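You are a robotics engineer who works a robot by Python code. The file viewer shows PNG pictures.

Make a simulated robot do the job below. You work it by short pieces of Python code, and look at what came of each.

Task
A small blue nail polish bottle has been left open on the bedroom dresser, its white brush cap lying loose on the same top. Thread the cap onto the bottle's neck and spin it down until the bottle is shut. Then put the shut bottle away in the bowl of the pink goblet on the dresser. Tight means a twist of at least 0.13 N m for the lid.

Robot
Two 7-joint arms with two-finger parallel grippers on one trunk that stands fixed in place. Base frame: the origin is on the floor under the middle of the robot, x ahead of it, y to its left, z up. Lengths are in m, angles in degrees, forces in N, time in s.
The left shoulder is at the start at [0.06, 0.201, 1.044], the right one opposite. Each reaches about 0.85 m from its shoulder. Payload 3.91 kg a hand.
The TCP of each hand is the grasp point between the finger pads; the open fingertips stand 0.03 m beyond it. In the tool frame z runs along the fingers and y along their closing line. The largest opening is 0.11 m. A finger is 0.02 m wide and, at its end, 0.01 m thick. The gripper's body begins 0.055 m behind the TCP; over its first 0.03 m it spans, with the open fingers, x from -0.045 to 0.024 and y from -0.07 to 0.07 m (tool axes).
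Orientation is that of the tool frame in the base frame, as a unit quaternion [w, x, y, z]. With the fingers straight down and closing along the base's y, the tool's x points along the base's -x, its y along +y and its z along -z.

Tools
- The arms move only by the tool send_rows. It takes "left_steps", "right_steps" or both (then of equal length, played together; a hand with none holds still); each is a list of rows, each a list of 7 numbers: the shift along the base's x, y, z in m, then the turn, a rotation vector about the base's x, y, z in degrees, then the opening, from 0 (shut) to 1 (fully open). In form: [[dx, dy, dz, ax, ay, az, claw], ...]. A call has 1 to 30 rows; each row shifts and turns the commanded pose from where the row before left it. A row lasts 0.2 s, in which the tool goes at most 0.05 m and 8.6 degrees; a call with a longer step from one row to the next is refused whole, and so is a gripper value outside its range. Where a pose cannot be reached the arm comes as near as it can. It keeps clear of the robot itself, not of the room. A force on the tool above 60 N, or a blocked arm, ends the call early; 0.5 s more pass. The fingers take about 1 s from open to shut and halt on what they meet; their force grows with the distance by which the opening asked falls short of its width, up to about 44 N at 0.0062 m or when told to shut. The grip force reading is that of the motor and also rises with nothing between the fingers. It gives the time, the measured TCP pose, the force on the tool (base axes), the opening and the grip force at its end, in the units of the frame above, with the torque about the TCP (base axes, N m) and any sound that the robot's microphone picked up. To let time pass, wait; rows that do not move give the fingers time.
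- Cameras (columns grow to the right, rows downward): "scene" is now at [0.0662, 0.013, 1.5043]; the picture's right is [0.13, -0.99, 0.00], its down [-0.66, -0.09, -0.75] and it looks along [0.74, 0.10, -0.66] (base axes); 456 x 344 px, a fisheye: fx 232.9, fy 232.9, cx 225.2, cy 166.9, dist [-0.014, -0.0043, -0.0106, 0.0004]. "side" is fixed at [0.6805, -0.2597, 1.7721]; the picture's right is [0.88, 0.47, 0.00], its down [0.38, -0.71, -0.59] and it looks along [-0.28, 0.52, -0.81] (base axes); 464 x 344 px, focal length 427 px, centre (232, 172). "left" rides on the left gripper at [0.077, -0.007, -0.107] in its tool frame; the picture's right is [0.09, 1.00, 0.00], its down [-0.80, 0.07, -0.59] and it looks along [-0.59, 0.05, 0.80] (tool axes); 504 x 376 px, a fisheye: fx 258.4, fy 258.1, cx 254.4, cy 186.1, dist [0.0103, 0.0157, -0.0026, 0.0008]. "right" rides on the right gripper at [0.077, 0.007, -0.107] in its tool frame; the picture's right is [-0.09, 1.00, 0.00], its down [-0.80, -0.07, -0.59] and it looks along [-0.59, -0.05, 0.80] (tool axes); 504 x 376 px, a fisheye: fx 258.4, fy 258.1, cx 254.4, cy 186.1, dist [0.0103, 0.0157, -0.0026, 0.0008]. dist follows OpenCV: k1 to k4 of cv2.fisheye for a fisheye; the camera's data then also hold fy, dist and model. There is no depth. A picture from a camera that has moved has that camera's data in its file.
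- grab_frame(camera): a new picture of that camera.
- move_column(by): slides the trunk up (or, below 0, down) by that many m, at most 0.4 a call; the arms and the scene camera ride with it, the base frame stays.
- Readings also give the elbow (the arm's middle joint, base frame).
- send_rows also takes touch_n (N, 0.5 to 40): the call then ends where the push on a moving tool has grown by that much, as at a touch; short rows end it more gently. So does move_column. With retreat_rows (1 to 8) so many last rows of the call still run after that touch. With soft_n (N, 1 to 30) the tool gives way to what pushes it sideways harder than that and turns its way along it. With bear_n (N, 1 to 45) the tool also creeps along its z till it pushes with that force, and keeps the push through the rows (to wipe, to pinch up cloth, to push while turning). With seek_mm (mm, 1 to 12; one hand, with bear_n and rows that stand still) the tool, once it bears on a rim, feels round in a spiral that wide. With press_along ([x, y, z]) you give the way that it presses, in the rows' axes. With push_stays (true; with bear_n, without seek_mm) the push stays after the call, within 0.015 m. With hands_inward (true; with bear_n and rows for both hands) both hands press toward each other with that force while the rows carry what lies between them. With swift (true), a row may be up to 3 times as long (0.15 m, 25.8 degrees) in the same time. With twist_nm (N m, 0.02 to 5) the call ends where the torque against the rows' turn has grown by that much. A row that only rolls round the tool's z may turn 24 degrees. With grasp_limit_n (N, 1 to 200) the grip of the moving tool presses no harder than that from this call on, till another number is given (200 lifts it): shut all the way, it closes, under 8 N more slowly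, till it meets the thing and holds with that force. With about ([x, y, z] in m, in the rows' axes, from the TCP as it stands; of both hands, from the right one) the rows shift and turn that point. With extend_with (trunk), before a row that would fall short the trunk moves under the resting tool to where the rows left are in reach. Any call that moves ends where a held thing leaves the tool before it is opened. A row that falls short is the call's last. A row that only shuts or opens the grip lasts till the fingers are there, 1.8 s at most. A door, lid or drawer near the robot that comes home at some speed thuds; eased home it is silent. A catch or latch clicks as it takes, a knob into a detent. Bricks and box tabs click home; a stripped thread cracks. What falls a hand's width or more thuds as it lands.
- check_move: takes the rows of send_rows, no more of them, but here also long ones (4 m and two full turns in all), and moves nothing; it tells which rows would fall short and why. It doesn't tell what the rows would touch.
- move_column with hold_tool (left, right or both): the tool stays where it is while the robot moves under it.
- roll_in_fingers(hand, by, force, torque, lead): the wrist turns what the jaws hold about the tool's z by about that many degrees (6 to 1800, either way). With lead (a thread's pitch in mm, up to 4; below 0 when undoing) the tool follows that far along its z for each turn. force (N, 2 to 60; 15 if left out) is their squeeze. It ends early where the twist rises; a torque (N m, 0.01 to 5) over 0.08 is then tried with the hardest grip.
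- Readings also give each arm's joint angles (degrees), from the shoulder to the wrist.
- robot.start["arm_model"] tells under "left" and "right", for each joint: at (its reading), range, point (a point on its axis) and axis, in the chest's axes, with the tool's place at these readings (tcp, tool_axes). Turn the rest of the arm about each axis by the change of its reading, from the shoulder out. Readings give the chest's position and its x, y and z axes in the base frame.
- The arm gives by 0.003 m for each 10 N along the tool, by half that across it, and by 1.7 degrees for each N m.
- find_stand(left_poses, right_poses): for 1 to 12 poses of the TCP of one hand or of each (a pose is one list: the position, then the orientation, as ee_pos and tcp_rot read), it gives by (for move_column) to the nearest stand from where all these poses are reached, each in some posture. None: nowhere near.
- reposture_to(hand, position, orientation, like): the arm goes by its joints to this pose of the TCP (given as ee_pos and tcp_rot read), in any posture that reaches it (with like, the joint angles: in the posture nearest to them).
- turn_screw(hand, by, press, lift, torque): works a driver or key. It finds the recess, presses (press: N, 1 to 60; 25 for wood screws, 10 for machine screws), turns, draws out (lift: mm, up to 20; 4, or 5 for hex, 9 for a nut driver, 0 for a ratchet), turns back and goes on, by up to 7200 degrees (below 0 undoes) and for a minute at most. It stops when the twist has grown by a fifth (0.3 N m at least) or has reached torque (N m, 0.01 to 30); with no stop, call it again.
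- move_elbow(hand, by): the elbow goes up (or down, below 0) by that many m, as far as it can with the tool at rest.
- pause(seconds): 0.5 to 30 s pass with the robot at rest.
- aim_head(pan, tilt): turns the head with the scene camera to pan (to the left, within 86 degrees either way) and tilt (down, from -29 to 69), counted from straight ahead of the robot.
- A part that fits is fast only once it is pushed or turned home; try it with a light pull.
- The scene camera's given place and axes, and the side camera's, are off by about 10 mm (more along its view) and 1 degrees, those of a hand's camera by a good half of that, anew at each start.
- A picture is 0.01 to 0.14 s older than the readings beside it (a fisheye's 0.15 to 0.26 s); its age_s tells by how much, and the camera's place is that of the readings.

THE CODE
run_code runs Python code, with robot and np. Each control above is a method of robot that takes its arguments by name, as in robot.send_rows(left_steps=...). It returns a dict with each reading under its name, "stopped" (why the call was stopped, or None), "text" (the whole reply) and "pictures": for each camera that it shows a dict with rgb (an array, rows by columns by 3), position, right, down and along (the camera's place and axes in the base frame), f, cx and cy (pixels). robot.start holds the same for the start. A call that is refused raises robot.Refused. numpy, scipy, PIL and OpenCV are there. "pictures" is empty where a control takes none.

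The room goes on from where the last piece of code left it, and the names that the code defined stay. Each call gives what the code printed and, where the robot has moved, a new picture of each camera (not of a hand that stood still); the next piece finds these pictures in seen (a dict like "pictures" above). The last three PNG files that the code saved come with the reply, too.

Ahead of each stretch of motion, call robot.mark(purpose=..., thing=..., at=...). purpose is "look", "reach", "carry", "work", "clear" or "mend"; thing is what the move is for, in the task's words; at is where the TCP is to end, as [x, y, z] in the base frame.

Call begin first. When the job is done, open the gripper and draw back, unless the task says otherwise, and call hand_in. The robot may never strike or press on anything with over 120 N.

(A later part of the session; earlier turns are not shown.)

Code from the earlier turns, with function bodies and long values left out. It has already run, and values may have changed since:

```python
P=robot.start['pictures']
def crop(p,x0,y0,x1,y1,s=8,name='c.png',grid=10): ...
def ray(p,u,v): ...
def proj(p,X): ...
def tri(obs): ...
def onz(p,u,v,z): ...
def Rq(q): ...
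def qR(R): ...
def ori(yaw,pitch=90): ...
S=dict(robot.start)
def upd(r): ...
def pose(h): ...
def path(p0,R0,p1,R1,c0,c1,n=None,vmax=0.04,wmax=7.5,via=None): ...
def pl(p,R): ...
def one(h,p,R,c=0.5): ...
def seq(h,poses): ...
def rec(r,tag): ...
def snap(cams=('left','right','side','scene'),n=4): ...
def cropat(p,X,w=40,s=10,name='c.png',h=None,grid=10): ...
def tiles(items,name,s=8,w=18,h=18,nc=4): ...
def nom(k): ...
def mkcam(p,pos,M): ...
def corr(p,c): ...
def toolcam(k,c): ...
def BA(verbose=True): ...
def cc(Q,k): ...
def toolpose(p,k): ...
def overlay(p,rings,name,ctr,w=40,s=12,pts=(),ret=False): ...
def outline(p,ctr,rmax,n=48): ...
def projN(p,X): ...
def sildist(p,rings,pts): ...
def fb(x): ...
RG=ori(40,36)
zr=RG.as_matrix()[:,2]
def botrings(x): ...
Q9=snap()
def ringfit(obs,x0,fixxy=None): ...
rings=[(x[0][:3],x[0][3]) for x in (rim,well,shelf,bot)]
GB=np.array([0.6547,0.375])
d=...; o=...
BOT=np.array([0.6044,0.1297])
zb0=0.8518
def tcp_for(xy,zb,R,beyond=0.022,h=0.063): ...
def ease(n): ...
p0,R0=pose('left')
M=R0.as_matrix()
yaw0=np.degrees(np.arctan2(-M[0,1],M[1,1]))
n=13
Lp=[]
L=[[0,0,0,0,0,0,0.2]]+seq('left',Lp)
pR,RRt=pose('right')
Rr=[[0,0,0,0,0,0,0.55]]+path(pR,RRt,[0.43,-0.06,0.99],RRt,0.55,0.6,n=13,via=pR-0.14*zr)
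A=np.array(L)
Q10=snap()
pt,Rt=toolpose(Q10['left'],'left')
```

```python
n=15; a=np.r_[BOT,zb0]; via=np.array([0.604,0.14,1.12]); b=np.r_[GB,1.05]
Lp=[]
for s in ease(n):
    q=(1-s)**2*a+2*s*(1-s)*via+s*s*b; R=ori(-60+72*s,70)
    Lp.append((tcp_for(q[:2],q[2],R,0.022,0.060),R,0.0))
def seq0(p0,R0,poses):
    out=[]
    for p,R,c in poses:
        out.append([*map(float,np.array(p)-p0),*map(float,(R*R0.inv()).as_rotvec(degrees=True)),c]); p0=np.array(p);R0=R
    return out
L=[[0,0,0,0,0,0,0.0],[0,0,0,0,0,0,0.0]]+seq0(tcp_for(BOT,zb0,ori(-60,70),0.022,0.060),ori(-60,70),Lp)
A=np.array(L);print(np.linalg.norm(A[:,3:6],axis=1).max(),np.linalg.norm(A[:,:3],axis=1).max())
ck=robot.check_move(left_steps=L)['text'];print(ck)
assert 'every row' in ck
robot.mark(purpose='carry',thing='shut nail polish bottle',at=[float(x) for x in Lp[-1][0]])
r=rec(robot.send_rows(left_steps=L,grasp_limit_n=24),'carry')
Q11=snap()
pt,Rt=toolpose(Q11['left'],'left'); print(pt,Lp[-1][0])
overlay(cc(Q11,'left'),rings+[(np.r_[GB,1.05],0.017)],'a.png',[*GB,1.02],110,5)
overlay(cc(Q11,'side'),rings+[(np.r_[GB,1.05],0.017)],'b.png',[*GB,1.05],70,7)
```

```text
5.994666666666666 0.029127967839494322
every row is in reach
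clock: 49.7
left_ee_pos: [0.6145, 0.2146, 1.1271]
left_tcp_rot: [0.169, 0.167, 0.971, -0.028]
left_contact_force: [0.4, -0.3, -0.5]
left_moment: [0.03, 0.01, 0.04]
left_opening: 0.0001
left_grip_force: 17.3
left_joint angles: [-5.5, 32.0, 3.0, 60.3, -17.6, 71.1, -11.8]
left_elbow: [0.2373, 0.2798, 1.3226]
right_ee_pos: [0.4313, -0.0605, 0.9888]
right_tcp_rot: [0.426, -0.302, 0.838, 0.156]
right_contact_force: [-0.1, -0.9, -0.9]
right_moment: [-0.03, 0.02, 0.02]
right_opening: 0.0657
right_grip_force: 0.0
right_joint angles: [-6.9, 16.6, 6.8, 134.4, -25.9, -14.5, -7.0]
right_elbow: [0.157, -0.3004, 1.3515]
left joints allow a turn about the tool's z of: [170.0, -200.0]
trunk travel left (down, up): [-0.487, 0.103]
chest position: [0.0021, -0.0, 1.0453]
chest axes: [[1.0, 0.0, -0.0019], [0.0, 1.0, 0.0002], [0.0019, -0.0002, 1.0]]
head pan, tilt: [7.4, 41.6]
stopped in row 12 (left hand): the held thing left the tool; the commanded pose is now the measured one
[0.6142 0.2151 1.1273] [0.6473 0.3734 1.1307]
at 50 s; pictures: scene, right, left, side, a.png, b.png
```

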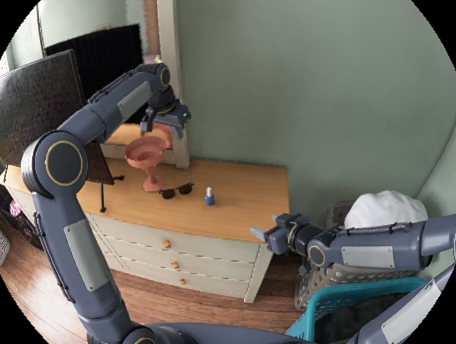

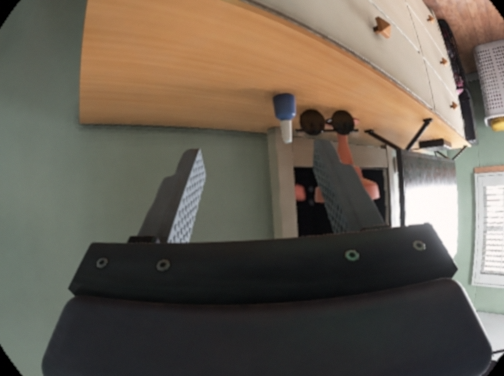

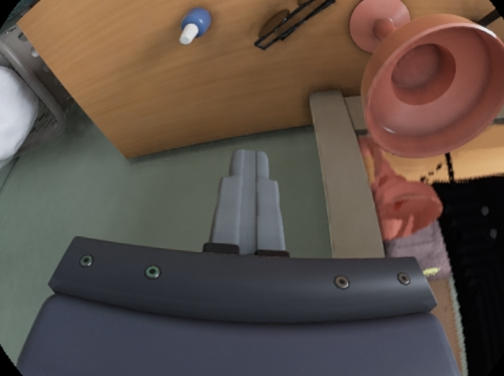

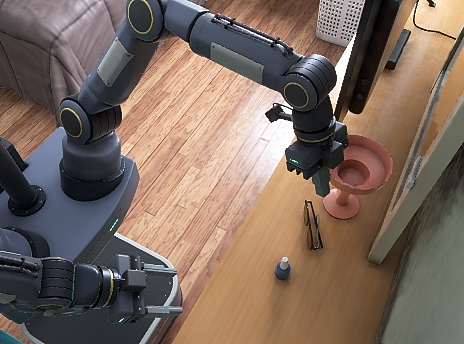

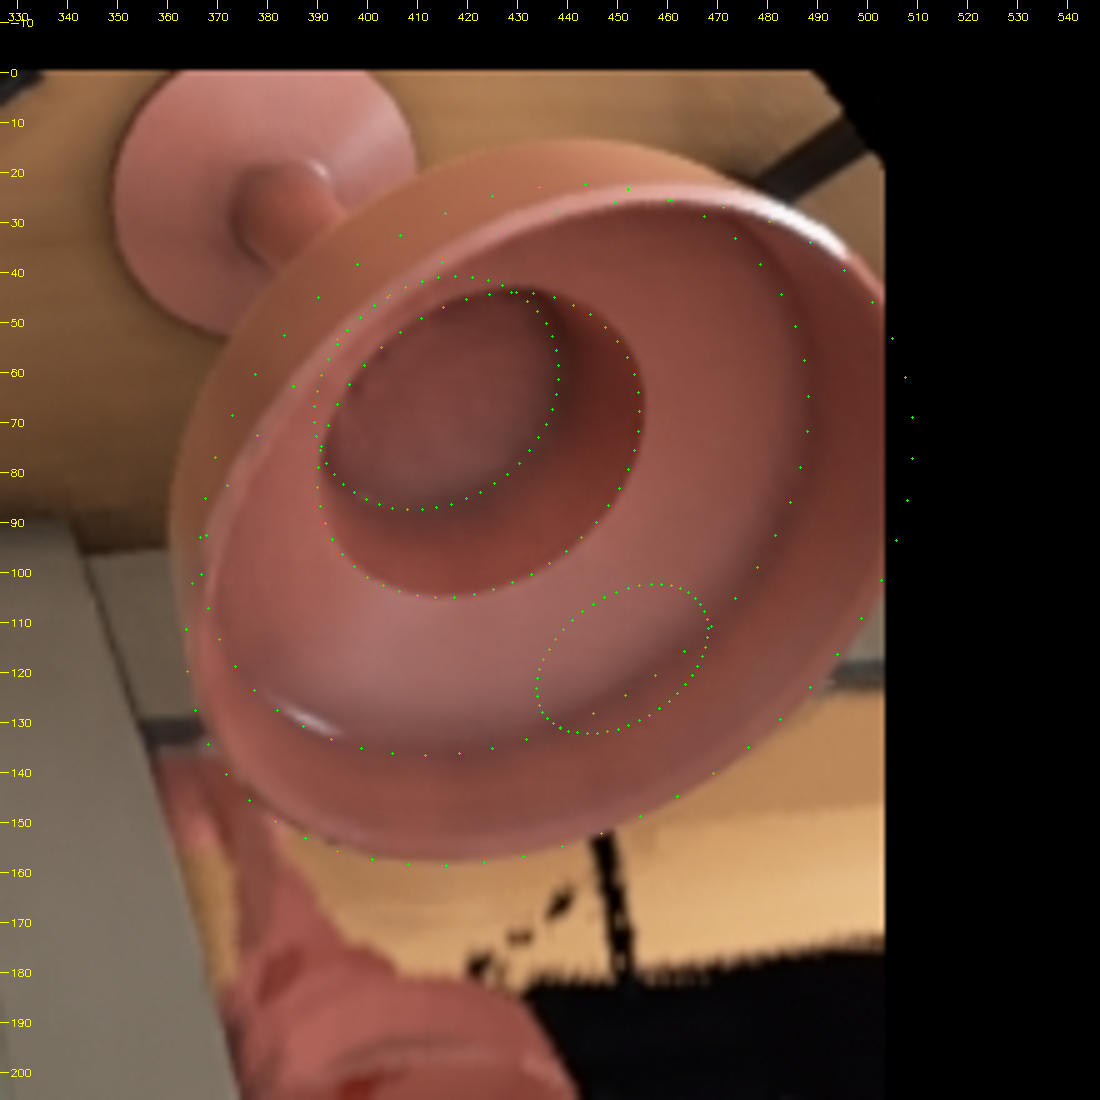

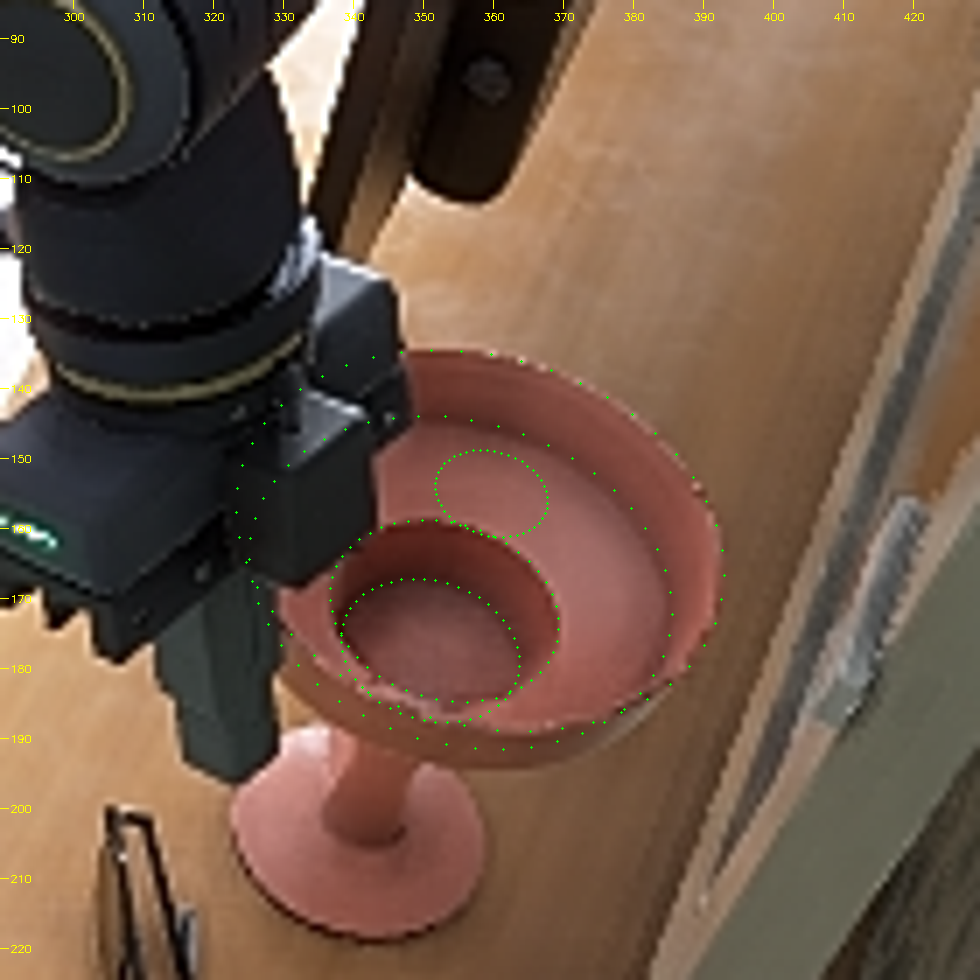

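```python
def full(x):
    cx,cy,z0=x
    return [([cx,cy,z0+h],r) for h,r in [(0.0005,0.016),(0.002,0.0175),(0.0325,0.0158),(0.039,0.007)]]
vs=[(cc(Q11,'left'),24),(cc(Q11,'right'),17),(cc(Q11,'side'),14)]
g0=np.array([0.598,0.135,0.868])
cropat(cc(Q11,'left'),g0+[0,0,.015],28,16,'a.png',grid=5)
cropat(cc(Q11,'right'),g0+[0,0,.02],32,14,'b.png',grid=5)
cropat(cc(Q11,'side'),g0+[0,0,.02],20,20,'c.png',grid=5)
```

```text
at 50 s; pictures: a.png, b.png, c.png
```

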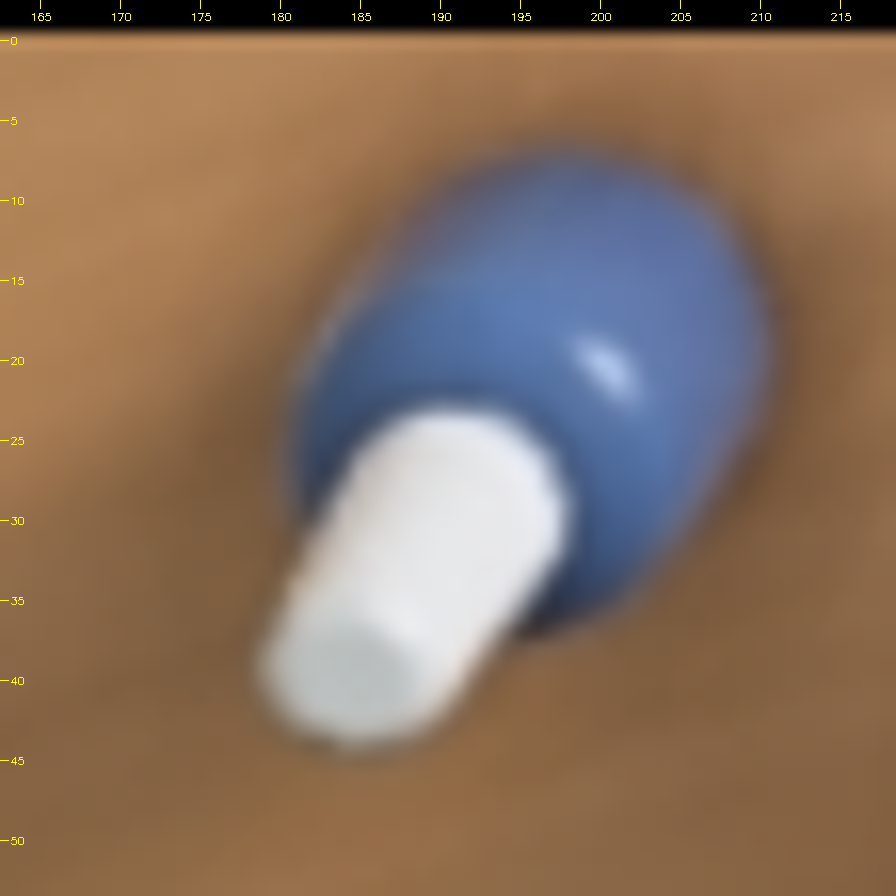

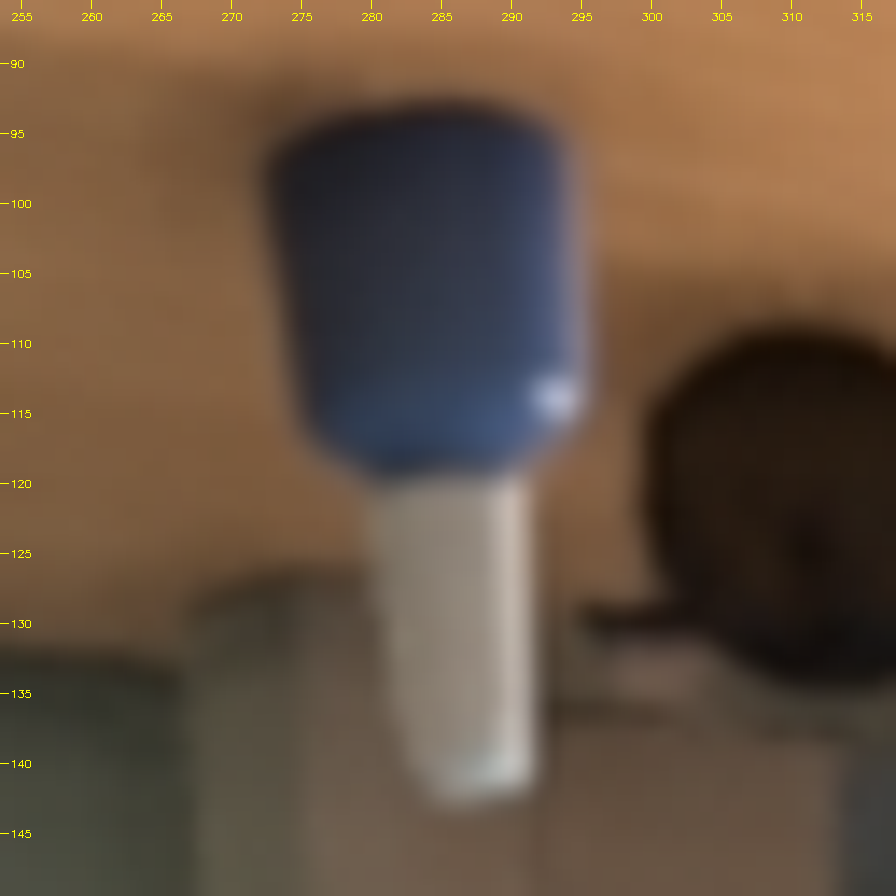

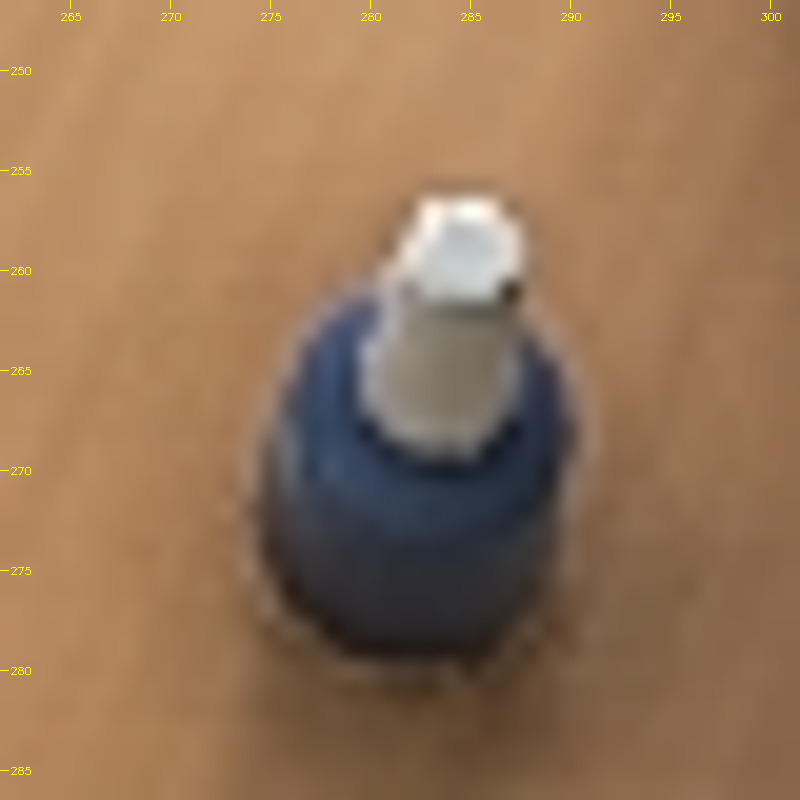

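```python
Xt,e=tri([(cc(Q11,'left'),184.3,39.6),(cc(Q11,'right'),287.2,141.7),(cc(Q11,'side'),284.6,259)]);print(Xt,e)
Xb,e=tri([(cc(Q11,'left'),190.7,29.5),(cc(Q11,'right'),285.3,120),(cc(Q11,'side'),283.5,266)]);print(Xb,e)
BOT2=(Xt[:2]+Xb[:2])/2
RGL=ori(-20,70); zl=RGL.as_matrix()[:,2]
G2=tcp_for(BOT2,zb0,RGL,0.019,0.058)
p0,R0=pose('left'); print(G2,(R0*RGL.inv()).as_rotvec(degrees=True))
L=path(p0,R0,G2,RGL,0.0,0.3,n=10,via=G2-0.13*zl)
for i,row in enumerate(L): row[6]=min(0.33,0.11*(i+1))
print(np.linalg.norm(np.array(L)[:,:3],axis=1).max())
robot.mark(purpose='mend',thing='shut nail polish bottle',at=[float(x) for x in G2])
r=rec(robot.send_rows(left_steps=L),'back')
Q12=snap(('left','right'))
pt,Rt=toolpose(Q12['left'],'left')
overlay(cc(Q12,'left'),[([*BOT2,0.9245],0.005),([*BOT2,0.892],0.0082),([*BOT2,0.885],0.016)],'a.png',[*BOT2,0.905],50,10,[pt+Rt.apply([0,0,0.019])])
cropat(cc(Q12,'right'),[*BOT2,0.90],40,12,'b.png')
```

```text
[0.5991 0.136  0.9251] [0.0008, 0.0016, 0.0009]
[0.5999 0.1358 0.8911] [0.0003, 0.0008, 0.0005]
[0.5934 0.1381 0.9277] [0.2041 0.2176 0.5035]
0.026912476159875874
clock: 52.2
left_ee_pos: [0.5946, 0.1382, 0.9285]
left_tcp_rot: [0.172, 0.171, 0.97, -0.032]
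left_contact_force: [-0.3, -0.7, -0.9]
left_moment: [0.01, 0.0, -0.02]
left_opening: 0.0362
left_grip_force: 0.0
left_joint angles: [-8.2, 41.6, -0.9, 86.4, -23.5, 36.8, 1.3]
left_elbow: [0.2797, 0.2581, 1.2947]
right_ee_pos: [0.4313, -0.0603, 0.9888]
right_tcp_rot: [0.426, -0.302, 0.838, 0.156]
right_contact_force: [0.6, -0.1, -0.3]
right_moment: [0.01, 0.0, 0.04]
right_opening: 0.0657
right_grip_force: 0.1
right_joint angles: [-7.0, 16.5, 6.8, 134.4, -25.8, -14.5, -7.0]
right_elbow: [0.157, -0.3004, 1.3515]
left joints allow a turn about the tool's z of: [200.0, -230.0]
trunk travel left (down, up): [-0.487, 0.103]
chest position: [0.0022, 0.0002, 1.0453]
chest axes: [[1.0, 0.0, -0.002], [0.0, 1.0, 0.0], [0.002, 0.0, 1.0]]
head pan, tilt: [7.4, 41.6]
at 52 s; pictures: scene, left, side, a.png, b.png
```

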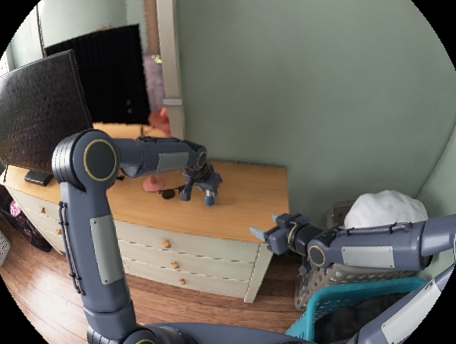

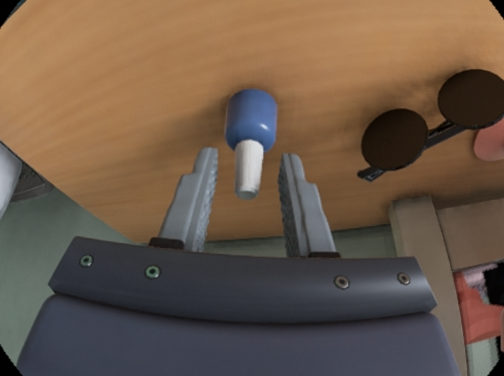

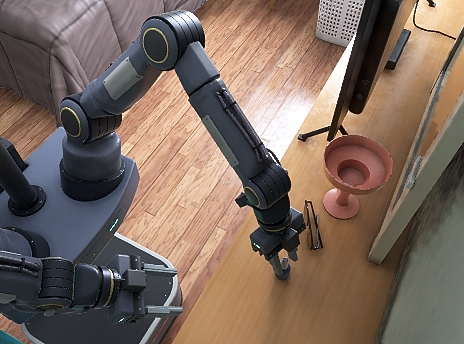

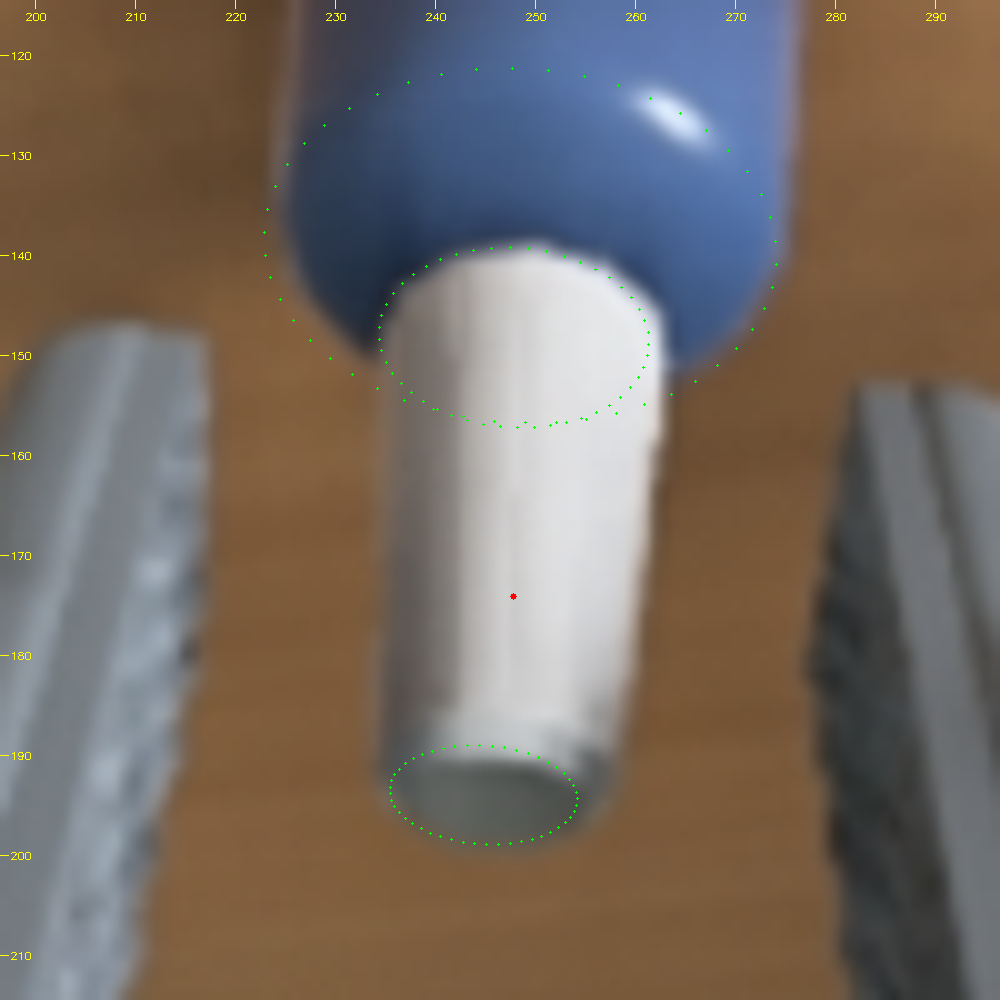

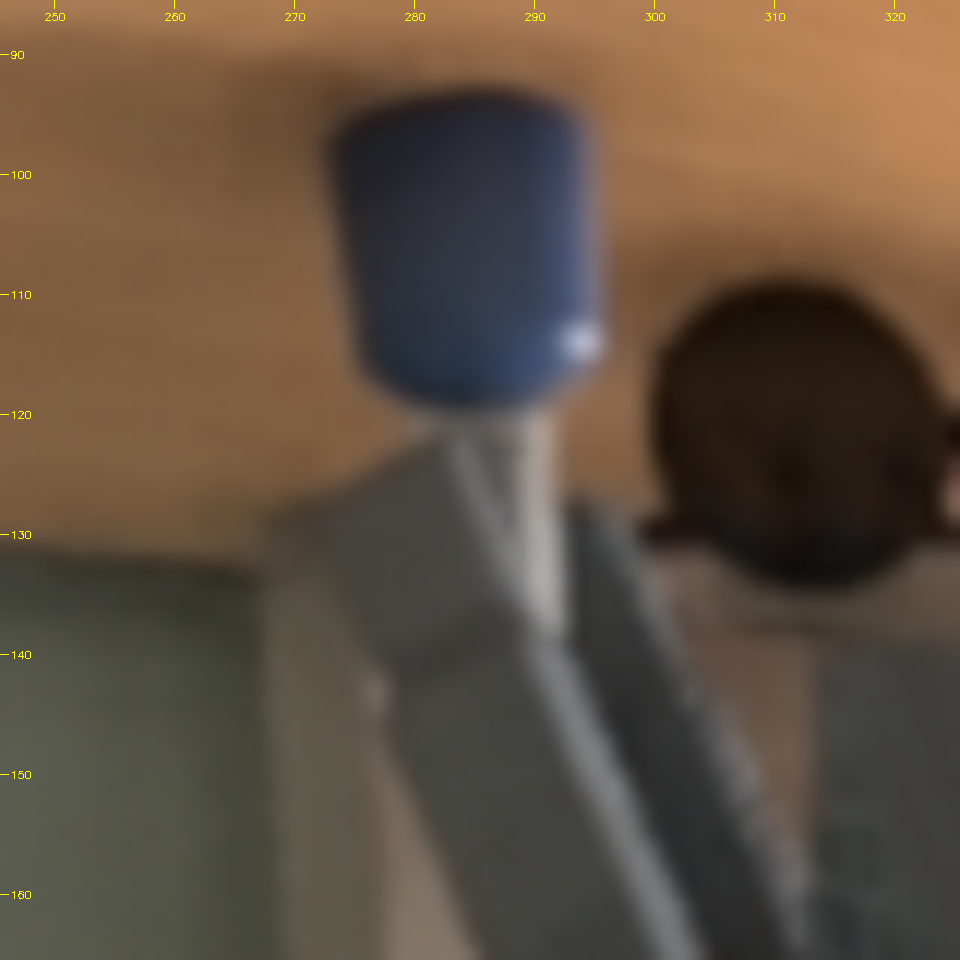

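```python
robot.mark(purpose='mend',thing='shut nail polish bottle',at=[float(x) for x in G2])
r=rec(robot.send_rows(left_steps=[[0,0,0,0,0,0,0.0]]*4,grasp_limit_n=30),'grip2')
Q13=snap(('left','right'))
cropat(cc(Q13,'left'),[*BOT2,0.897],65,8,'a.png')
cropat(cc(Q13,'right'),[*BOT2,0.90],40,12,'b.png')
```

```text
clock: 54.5
left_ee_pos: [0.5951, 0.1383, 0.9283]
left_tcp_rot: [0.176, 0.171, 0.969, -0.031]
left_contact_force: [0.0, -0.8, 2.3]
left_mean force: [-0.03, -0.15, 1.2]
left_moment: [0.01, -0.06, -0.02]
left_opening: 0.0142
left_grip_force: 23.9
left_joint angles: [-8.4, 41.4, -1.1, 86.8, -23.7, 36.2, 1.6]
left_elbow: [0.2815, 0.2567, 1.2902]
right_ee_pos: [0.4313, -0.0604, 0.9887]
right_tcp_rot: [0.426, -0.302, 0.838, 0.156]
right_contact_force: [0.4, -0.2, -0.3]
right_mean force: [-0.05, -0.13, -0.01]
right_moment: [0.01, 0.02, 0.03]
right_opening: 0.0657
right_grip_force: 0.0
right_joint angles: [-6.9, 16.6, 6.8, 134.4, -25.9, -14.5, -7.0]
right_elbow: [0.157, -0.3004, 1.3515]
left joints allow a turn about the tool's z of: [200.0, -230.0]
trunk travel left (down, up): [-0.487, 0.103]
chest position: [0.002, -0.0, 1.0453]
chest axes: [[1.0, -0.0001, -0.0018], [0.0001, 1.0, 0.0001], [0.0018, -0.0001, 1.0]]
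head pan, tilt: [7.4, 41.6]
at 55 s; pictures: scene, left, side, a.png, b.png
```

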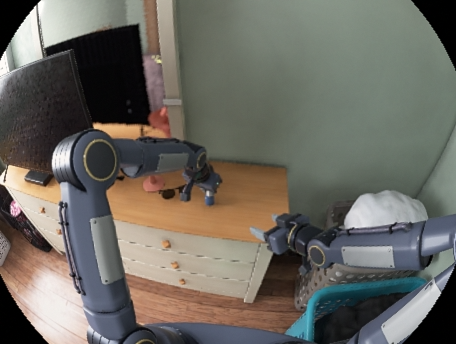

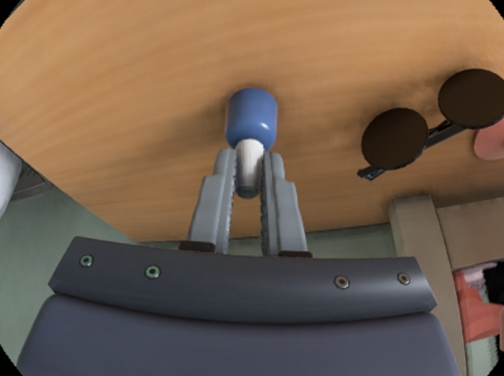

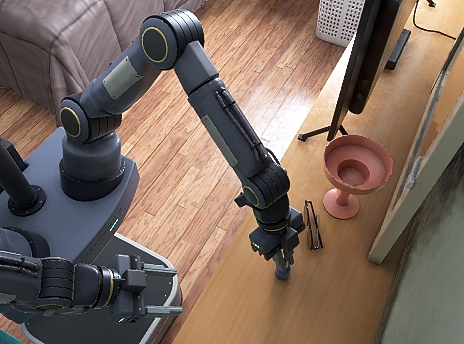

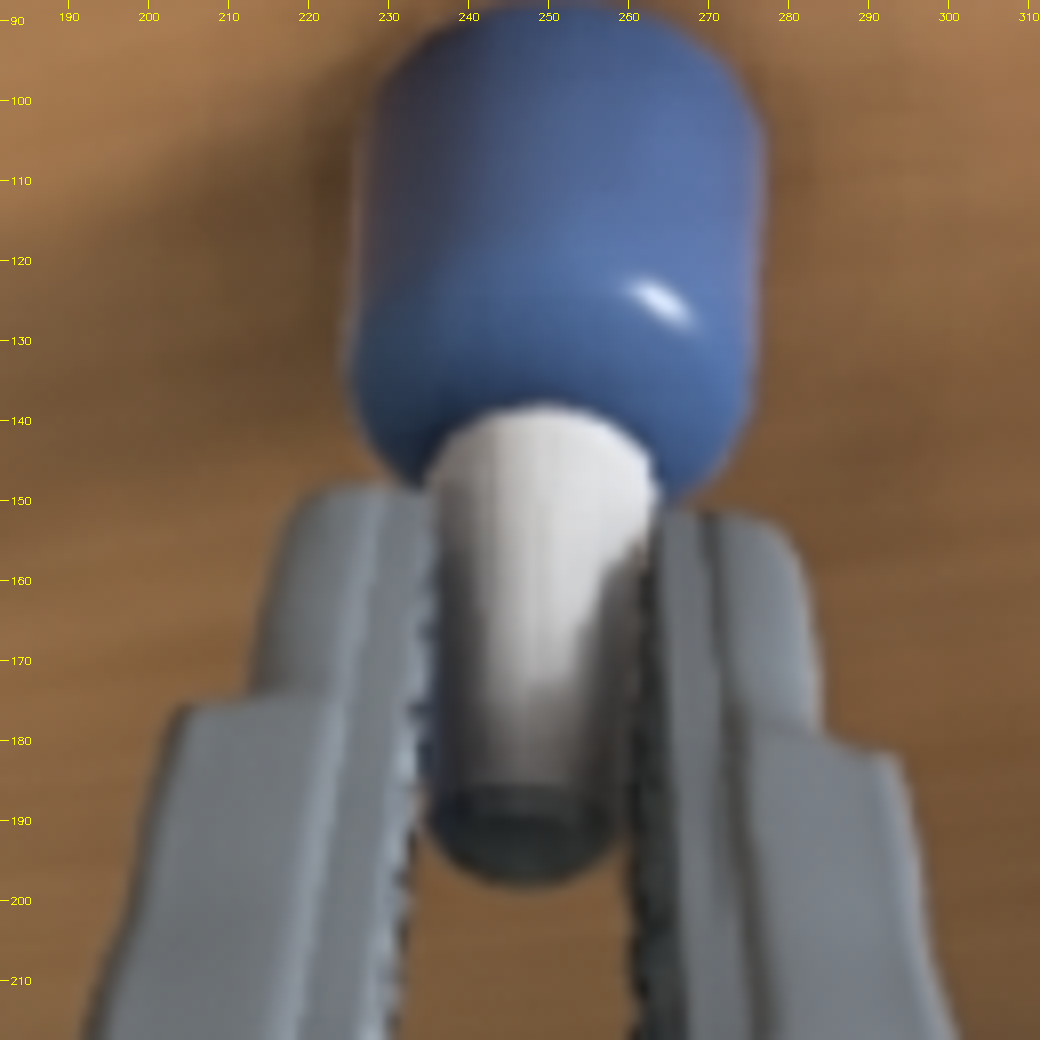

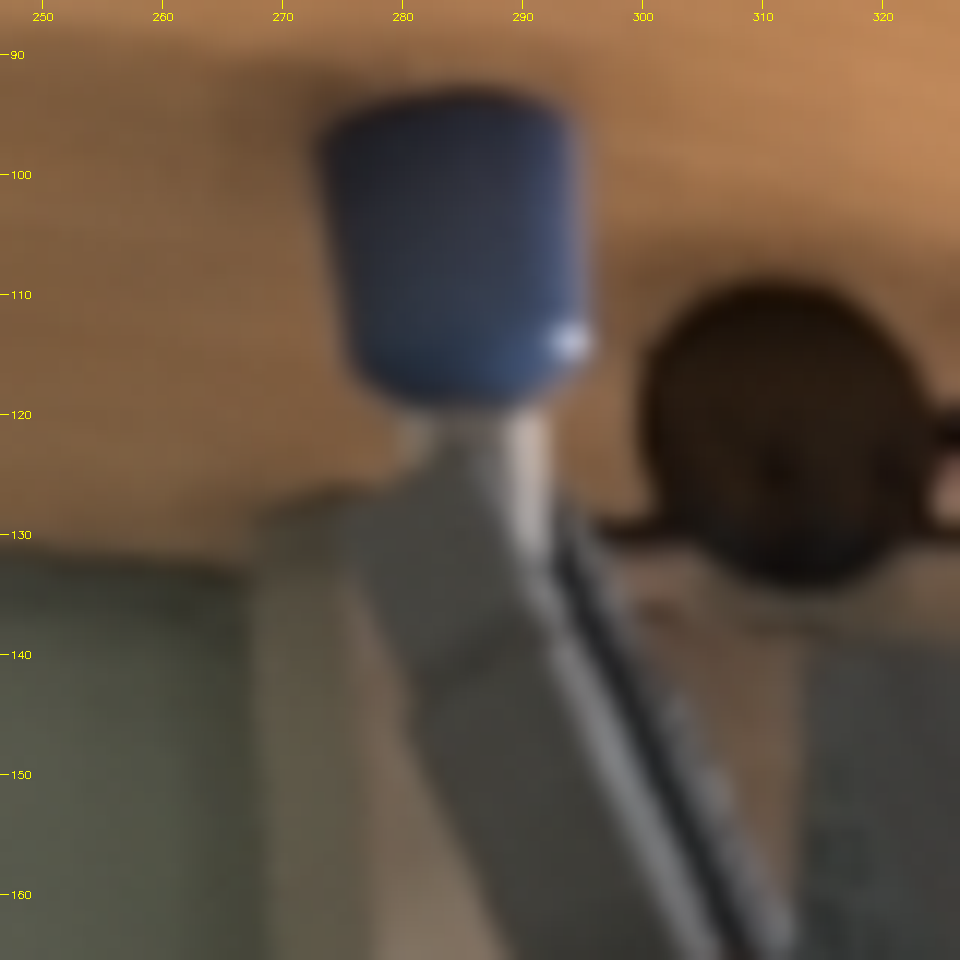

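```python
robot.mark(purpose='carry',thing='shut nail polish bottle',at=[float(G2[0]),float(G2[1]),float(G2[2]+0.02)])
r=rec(robot.send_rows(left_steps=[[0,0,d,0,0,0,0.0] for d in (0.003,0.006,0.007,0.004)]),'lift')
Q14=snap(('left','right'))
cropat(cc(Q14,'left'),[*BOT2,0.917],65,8,'a.png')
cropat(cc(Q14,'right'),[*BOT2,0.90],40,12,'b.png')
```

```text
clock: 56.3
left_ee_pos: [0.5942, 0.1389, 0.9468]
left_tcp_rot: [0.172, 0.17, 0.97, -0.031]
left_contact_force: [-0.2, 0.0, -0.5]
left_moment: [0.02, -0.02, -0.02]
left_opening: 0.0142
left_grip_force: 23.8
left_joint angles: [-8.9, 39.7, -0.6, 85.8, -23.1, 39.3, 1.2]
left_elbow: [0.2714, 0.2611, 1.2991]
right_ee_pos: [0.4313, -0.0603, 0.9888]
right_tcp_rot: [0.426, -0.302, 0.838, 0.156]
right_contact_force: [0.7, 0.3, 0.1]
right_moment: [0.04, 0.0, -0.01]
right_opening: 0.0657
right_grip_force: 0.0
right_joint angles: [-6.9, 16.6, 6.8, 134.4, -25.9, -14.5, -7.0]
right_elbow: [0.157, -0.3004, 1.3515]
left joints allow a turn about the tool's z of: [200.0, -230.0]
trunk travel left (down, up): [-0.487, 0.103]
chest position: [0.0021, 0.0002, 1.0452]
chest axes: [[1.0, 0.0, -0.002], [0.0, 1.0, 0.0], [0.002, 0.0, 1.0]]
head pan, tilt: [7.4, 41.6]
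at 56 s; pictures: scene, left, side, a.png, b.png
```

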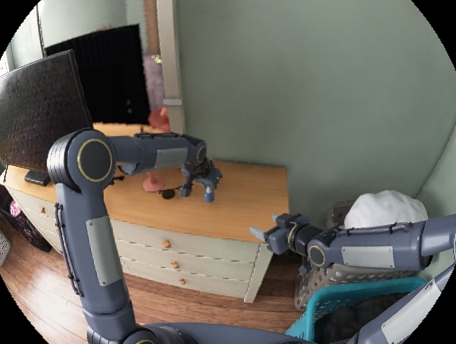

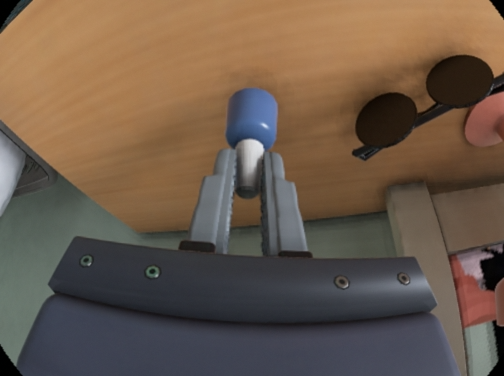

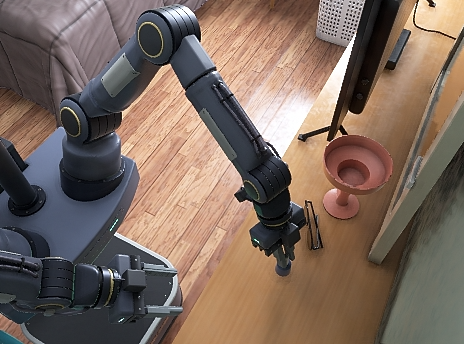

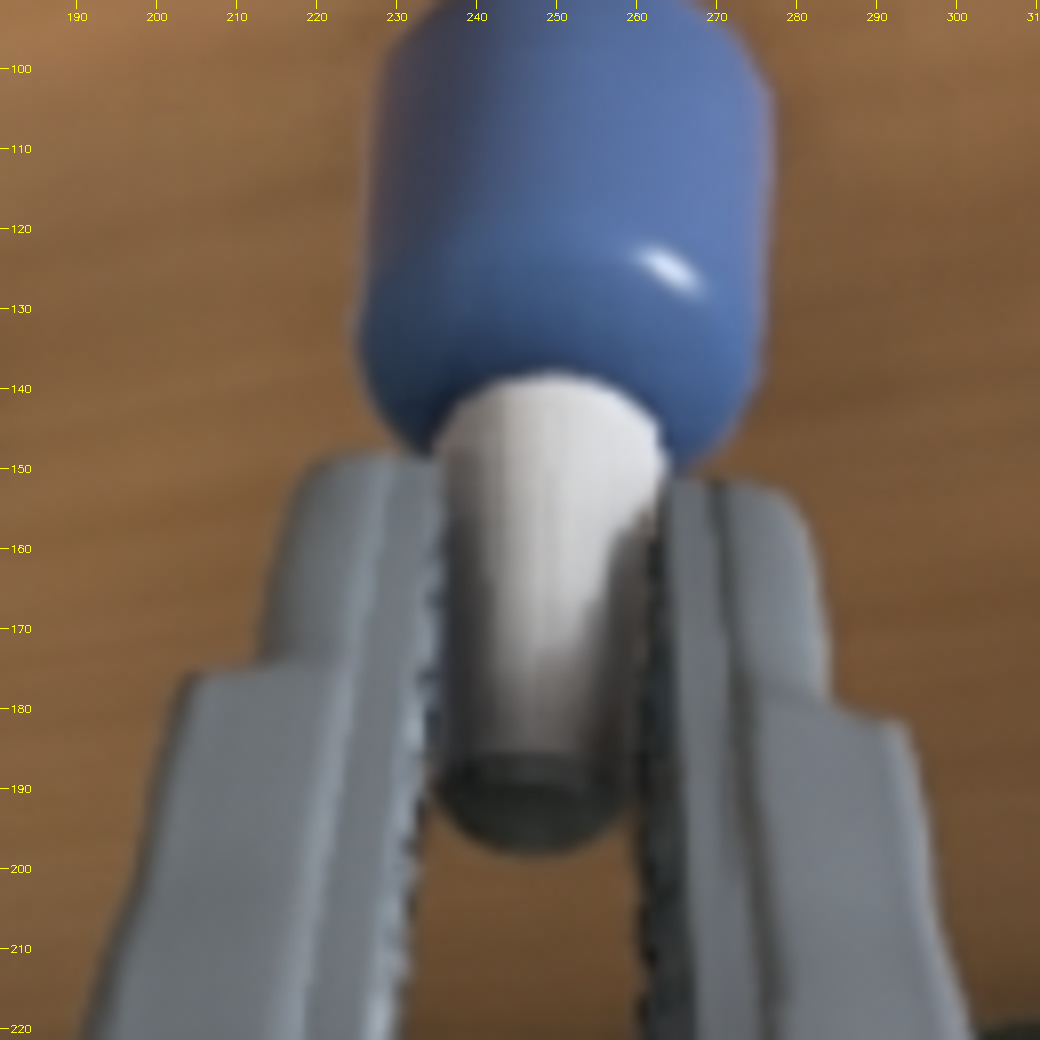

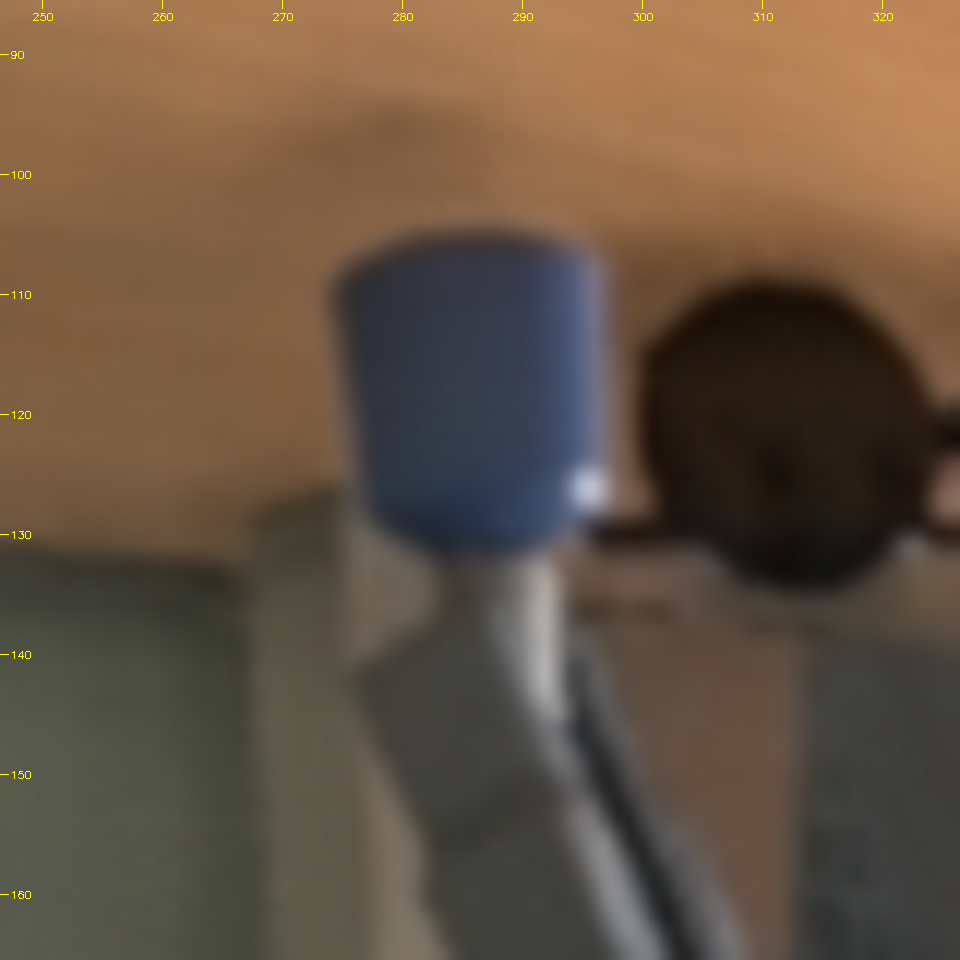

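```python
n=15; a=np.r_[BOT2,zb0+0.02]; via=np.array([0.602,0.15,1.12]); b=np.r_[GB,1.048]
Lp=[]
for s in ease(n):
    q=(1-s)**2*a+2*s*(1-s)*via+s*s*b; R=ori(-20+32*s,70)
    Lp.append((tcp_for(q[:2],q[2],R,0.019,0.058),R,0.0))
L=seq0(G2+[0,0,0.02],RGL,Lp)
ck=robot.check_move(left_steps=L)['text'];print(ck)
assert 'every row' in ck
robot.mark(purpose='carry',thing='shut nail polish bottle',at=[float(x) for x in Lp[-1][0]])
r=rec(robot.send_rows(left_steps=L),'carry2')
Q15=snap()
pt,Rt=toolpose(Q15['left'],'left'); print(pt,Lp[-1][0])
overlay(cc(Q15,'left'),rings+[(np.r_[GB,1.05],0.017)],'a.png',[*GB,1.02],110,5)
overlay(cc(Q15,'side'),rings+[(np.r_[GB,1.05],0.017)],'b.png',[*GB,1.05],70,7)
```

```text
every row is in reach
clock: 60.3
left_ee_pos: [0.6487, 0.3737, 1.1249]
left_tcp_rot: [0.174, -0.102, 0.979, 0.019]
left_contact_force: [-0.7, -0.7, -0.7]
left_moment: [0.02, 0.02, 0.05]
left_opening: 0.0142
left_grip_force: 24.0
left_joint angles: [2.8, 39.0, -7.6, 42.2, -15.8, 75.6, 1.4]
left_elbow: [0.2732, 0.3021, 1.2877]
right_ee_pos: [0.4313, -0.0597, 0.9898]
right_tcp_rot: [0.425, -0.304, 0.839, 0.156]
right_contact_force: [0.0, 0.2, -0.1]
right_moment: [-0.01, -0.01, 0.0]
right_opening: 0.0657
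right_grip_force: 0.1
right_joint angles: [-6.9, 16.5, 6.8, 134.4, -25.9, -14.5, -7.0]
right_elbow: [0.157, -0.3004, 1.3515]
left joints allow a turn about the tool's z of: [180.0, -180.0]
trunk travel left (down, up): [-0.487, 0.103]
chest position: [0.0022, 0.0006, 1.0452]
chest axes: [[1.0, 0.0, -0.002], [0.0, 1.0, -0.0004], [0.002, 0.0004, 1.0]]
head pan, tilt: [7.4, 41.6]
[0.6475 0.375  1.1232] [0.6483 0.3736 1.1239]
at 60 s; pictures: scene, left, side, a.png, b.png
```

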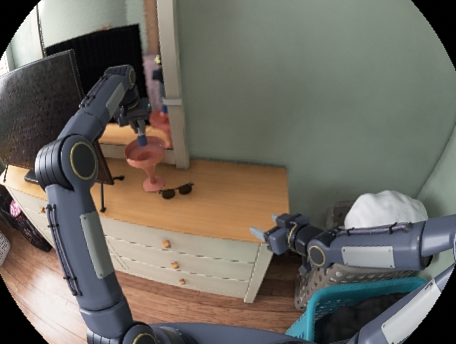

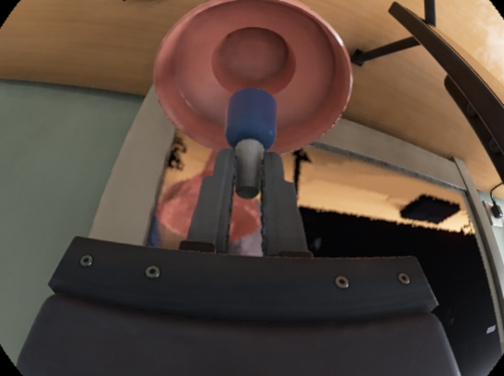

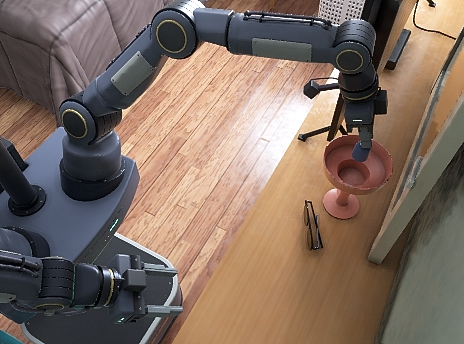

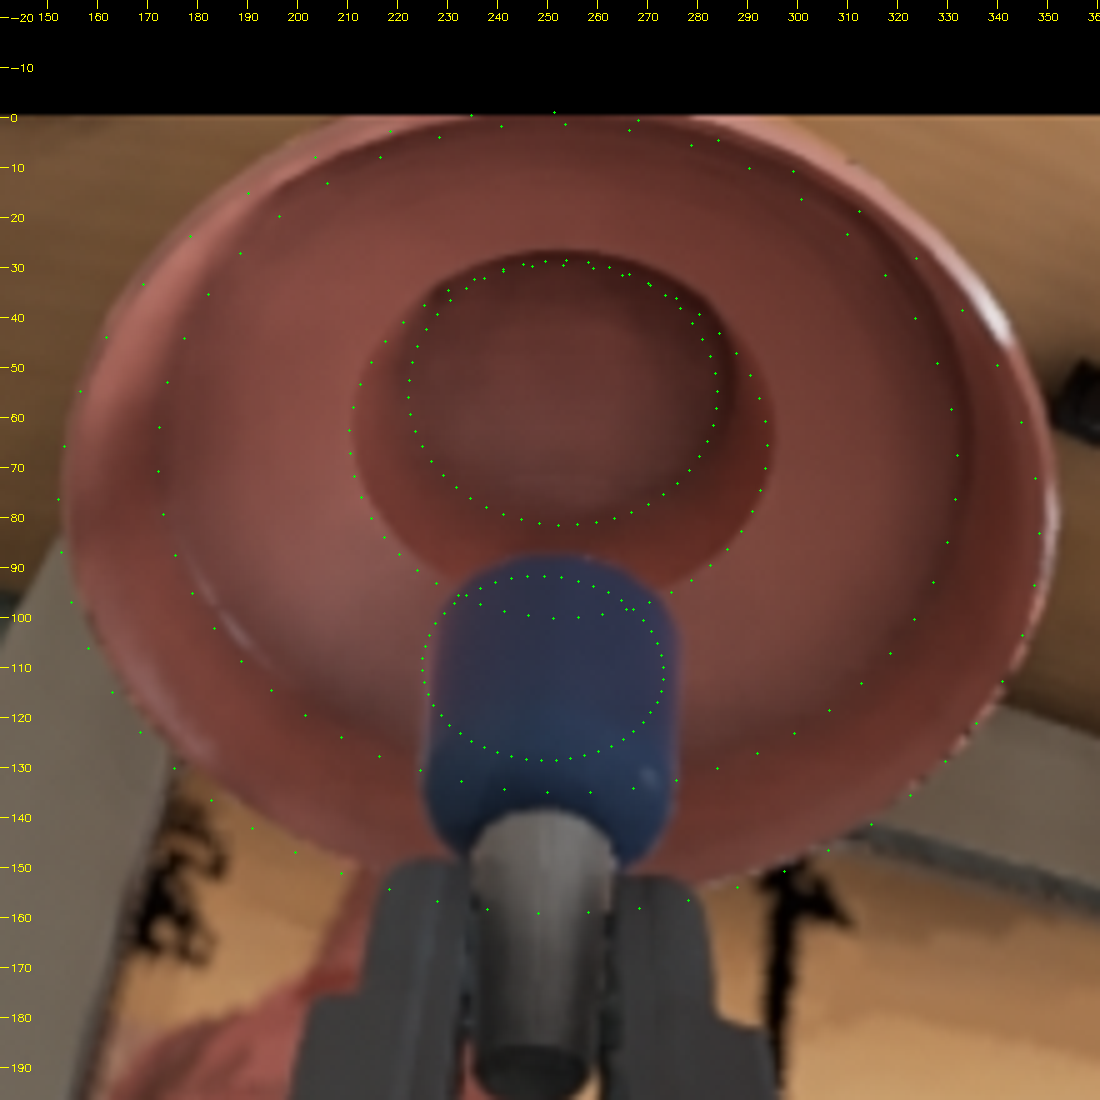

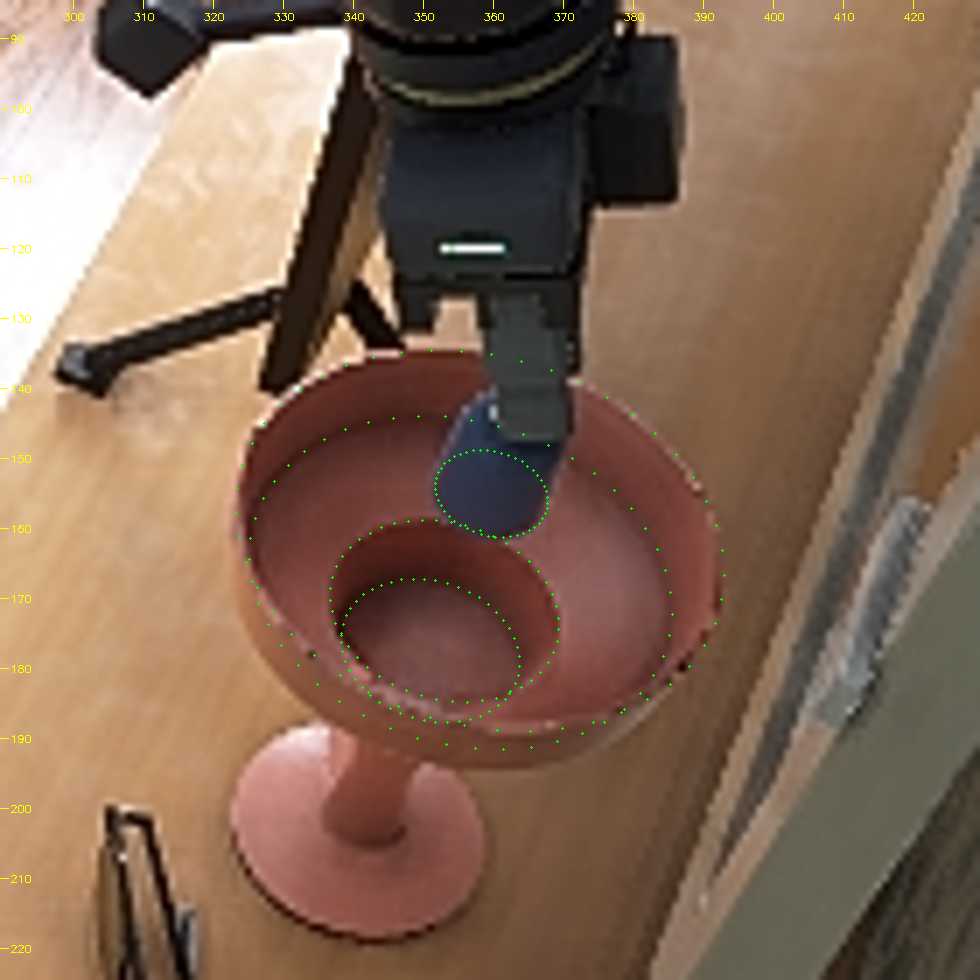

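```python
robot.mark(purpose='carry',thing='shut nail polish bottle',at=[0.6483,0.3736,1.036])
L=[[0,0,-0.01,0,0,0,0.0]]*7+[[0,0,-0.003,0,0,0,0.0]]*13
r=rec(robot.send_rows(left_steps=L,touch_n=3),'down')
Q16=snap()
overlay(cc(Q16,'left'),rings,'a.png',[*GB,0.99],110,5)
overlay(cc(Q16,'side'),rings,'b.png',[*GB,1.01],50,10)
print('bottle bottom z',S['left_ee_pos'][2]-(G2[2]-zb0))
```

```text
clock: 65.2
left_ee_pos: [0.648, 0.3756, 1.0384]
left_tcp_rot: [0.174, -0.102, 0.979, 0.019]
left_contact_force: [0.0, 0.5, 1.0]
left_moment: [0.05, -0.06, -0.02]
left_opening: 0.0142
left_grip_force: 24.1
left_joint angles: [5.2, 39.4, -8.1, 56.3, -15.8, 60.6, 2.9]
left_elbow: [0.2746, 0.3073, 1.2824]
right_ee_pos: [0.4313, -0.0597, 0.9898]
right_tcp_rot: [0.425, -0.304, 0.839, 0.156]
right_contact_force: [0.1, 0.2, -1.0]
right_moment: [0.01, 0.01, -0.02]
right_opening: 0.0657
right_grip_force: 0.1
right_joint angles: [-6.9, 16.6, 6.8, 134.4, -25.9, -14.5, -7.0]
right_elbow: [0.157, -0.3004, 1.3515]
left joints allow a turn about the tool's z of: [190.0, -190.0]
trunk travel left (down, up): [-0.488, 0.102]
chest position: [0.0021, 0.0006, 1.0452]
chest axes: [[1.0, 0.0, -0.0019], [0.0, 1.0, -0.0004], [0.0019, 0.0004, 1.0]]
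head pan, tilt: [7.4, 41.6]
stopped in row 15 (left hand): the force on the tool changed by as much as was asked; the commanded pose now lies on the row's line, as far along as the tool got
bottle bottom z 0.9625458402050677
at 65 s; pictures: scene, left, side, a.png, b.png
```

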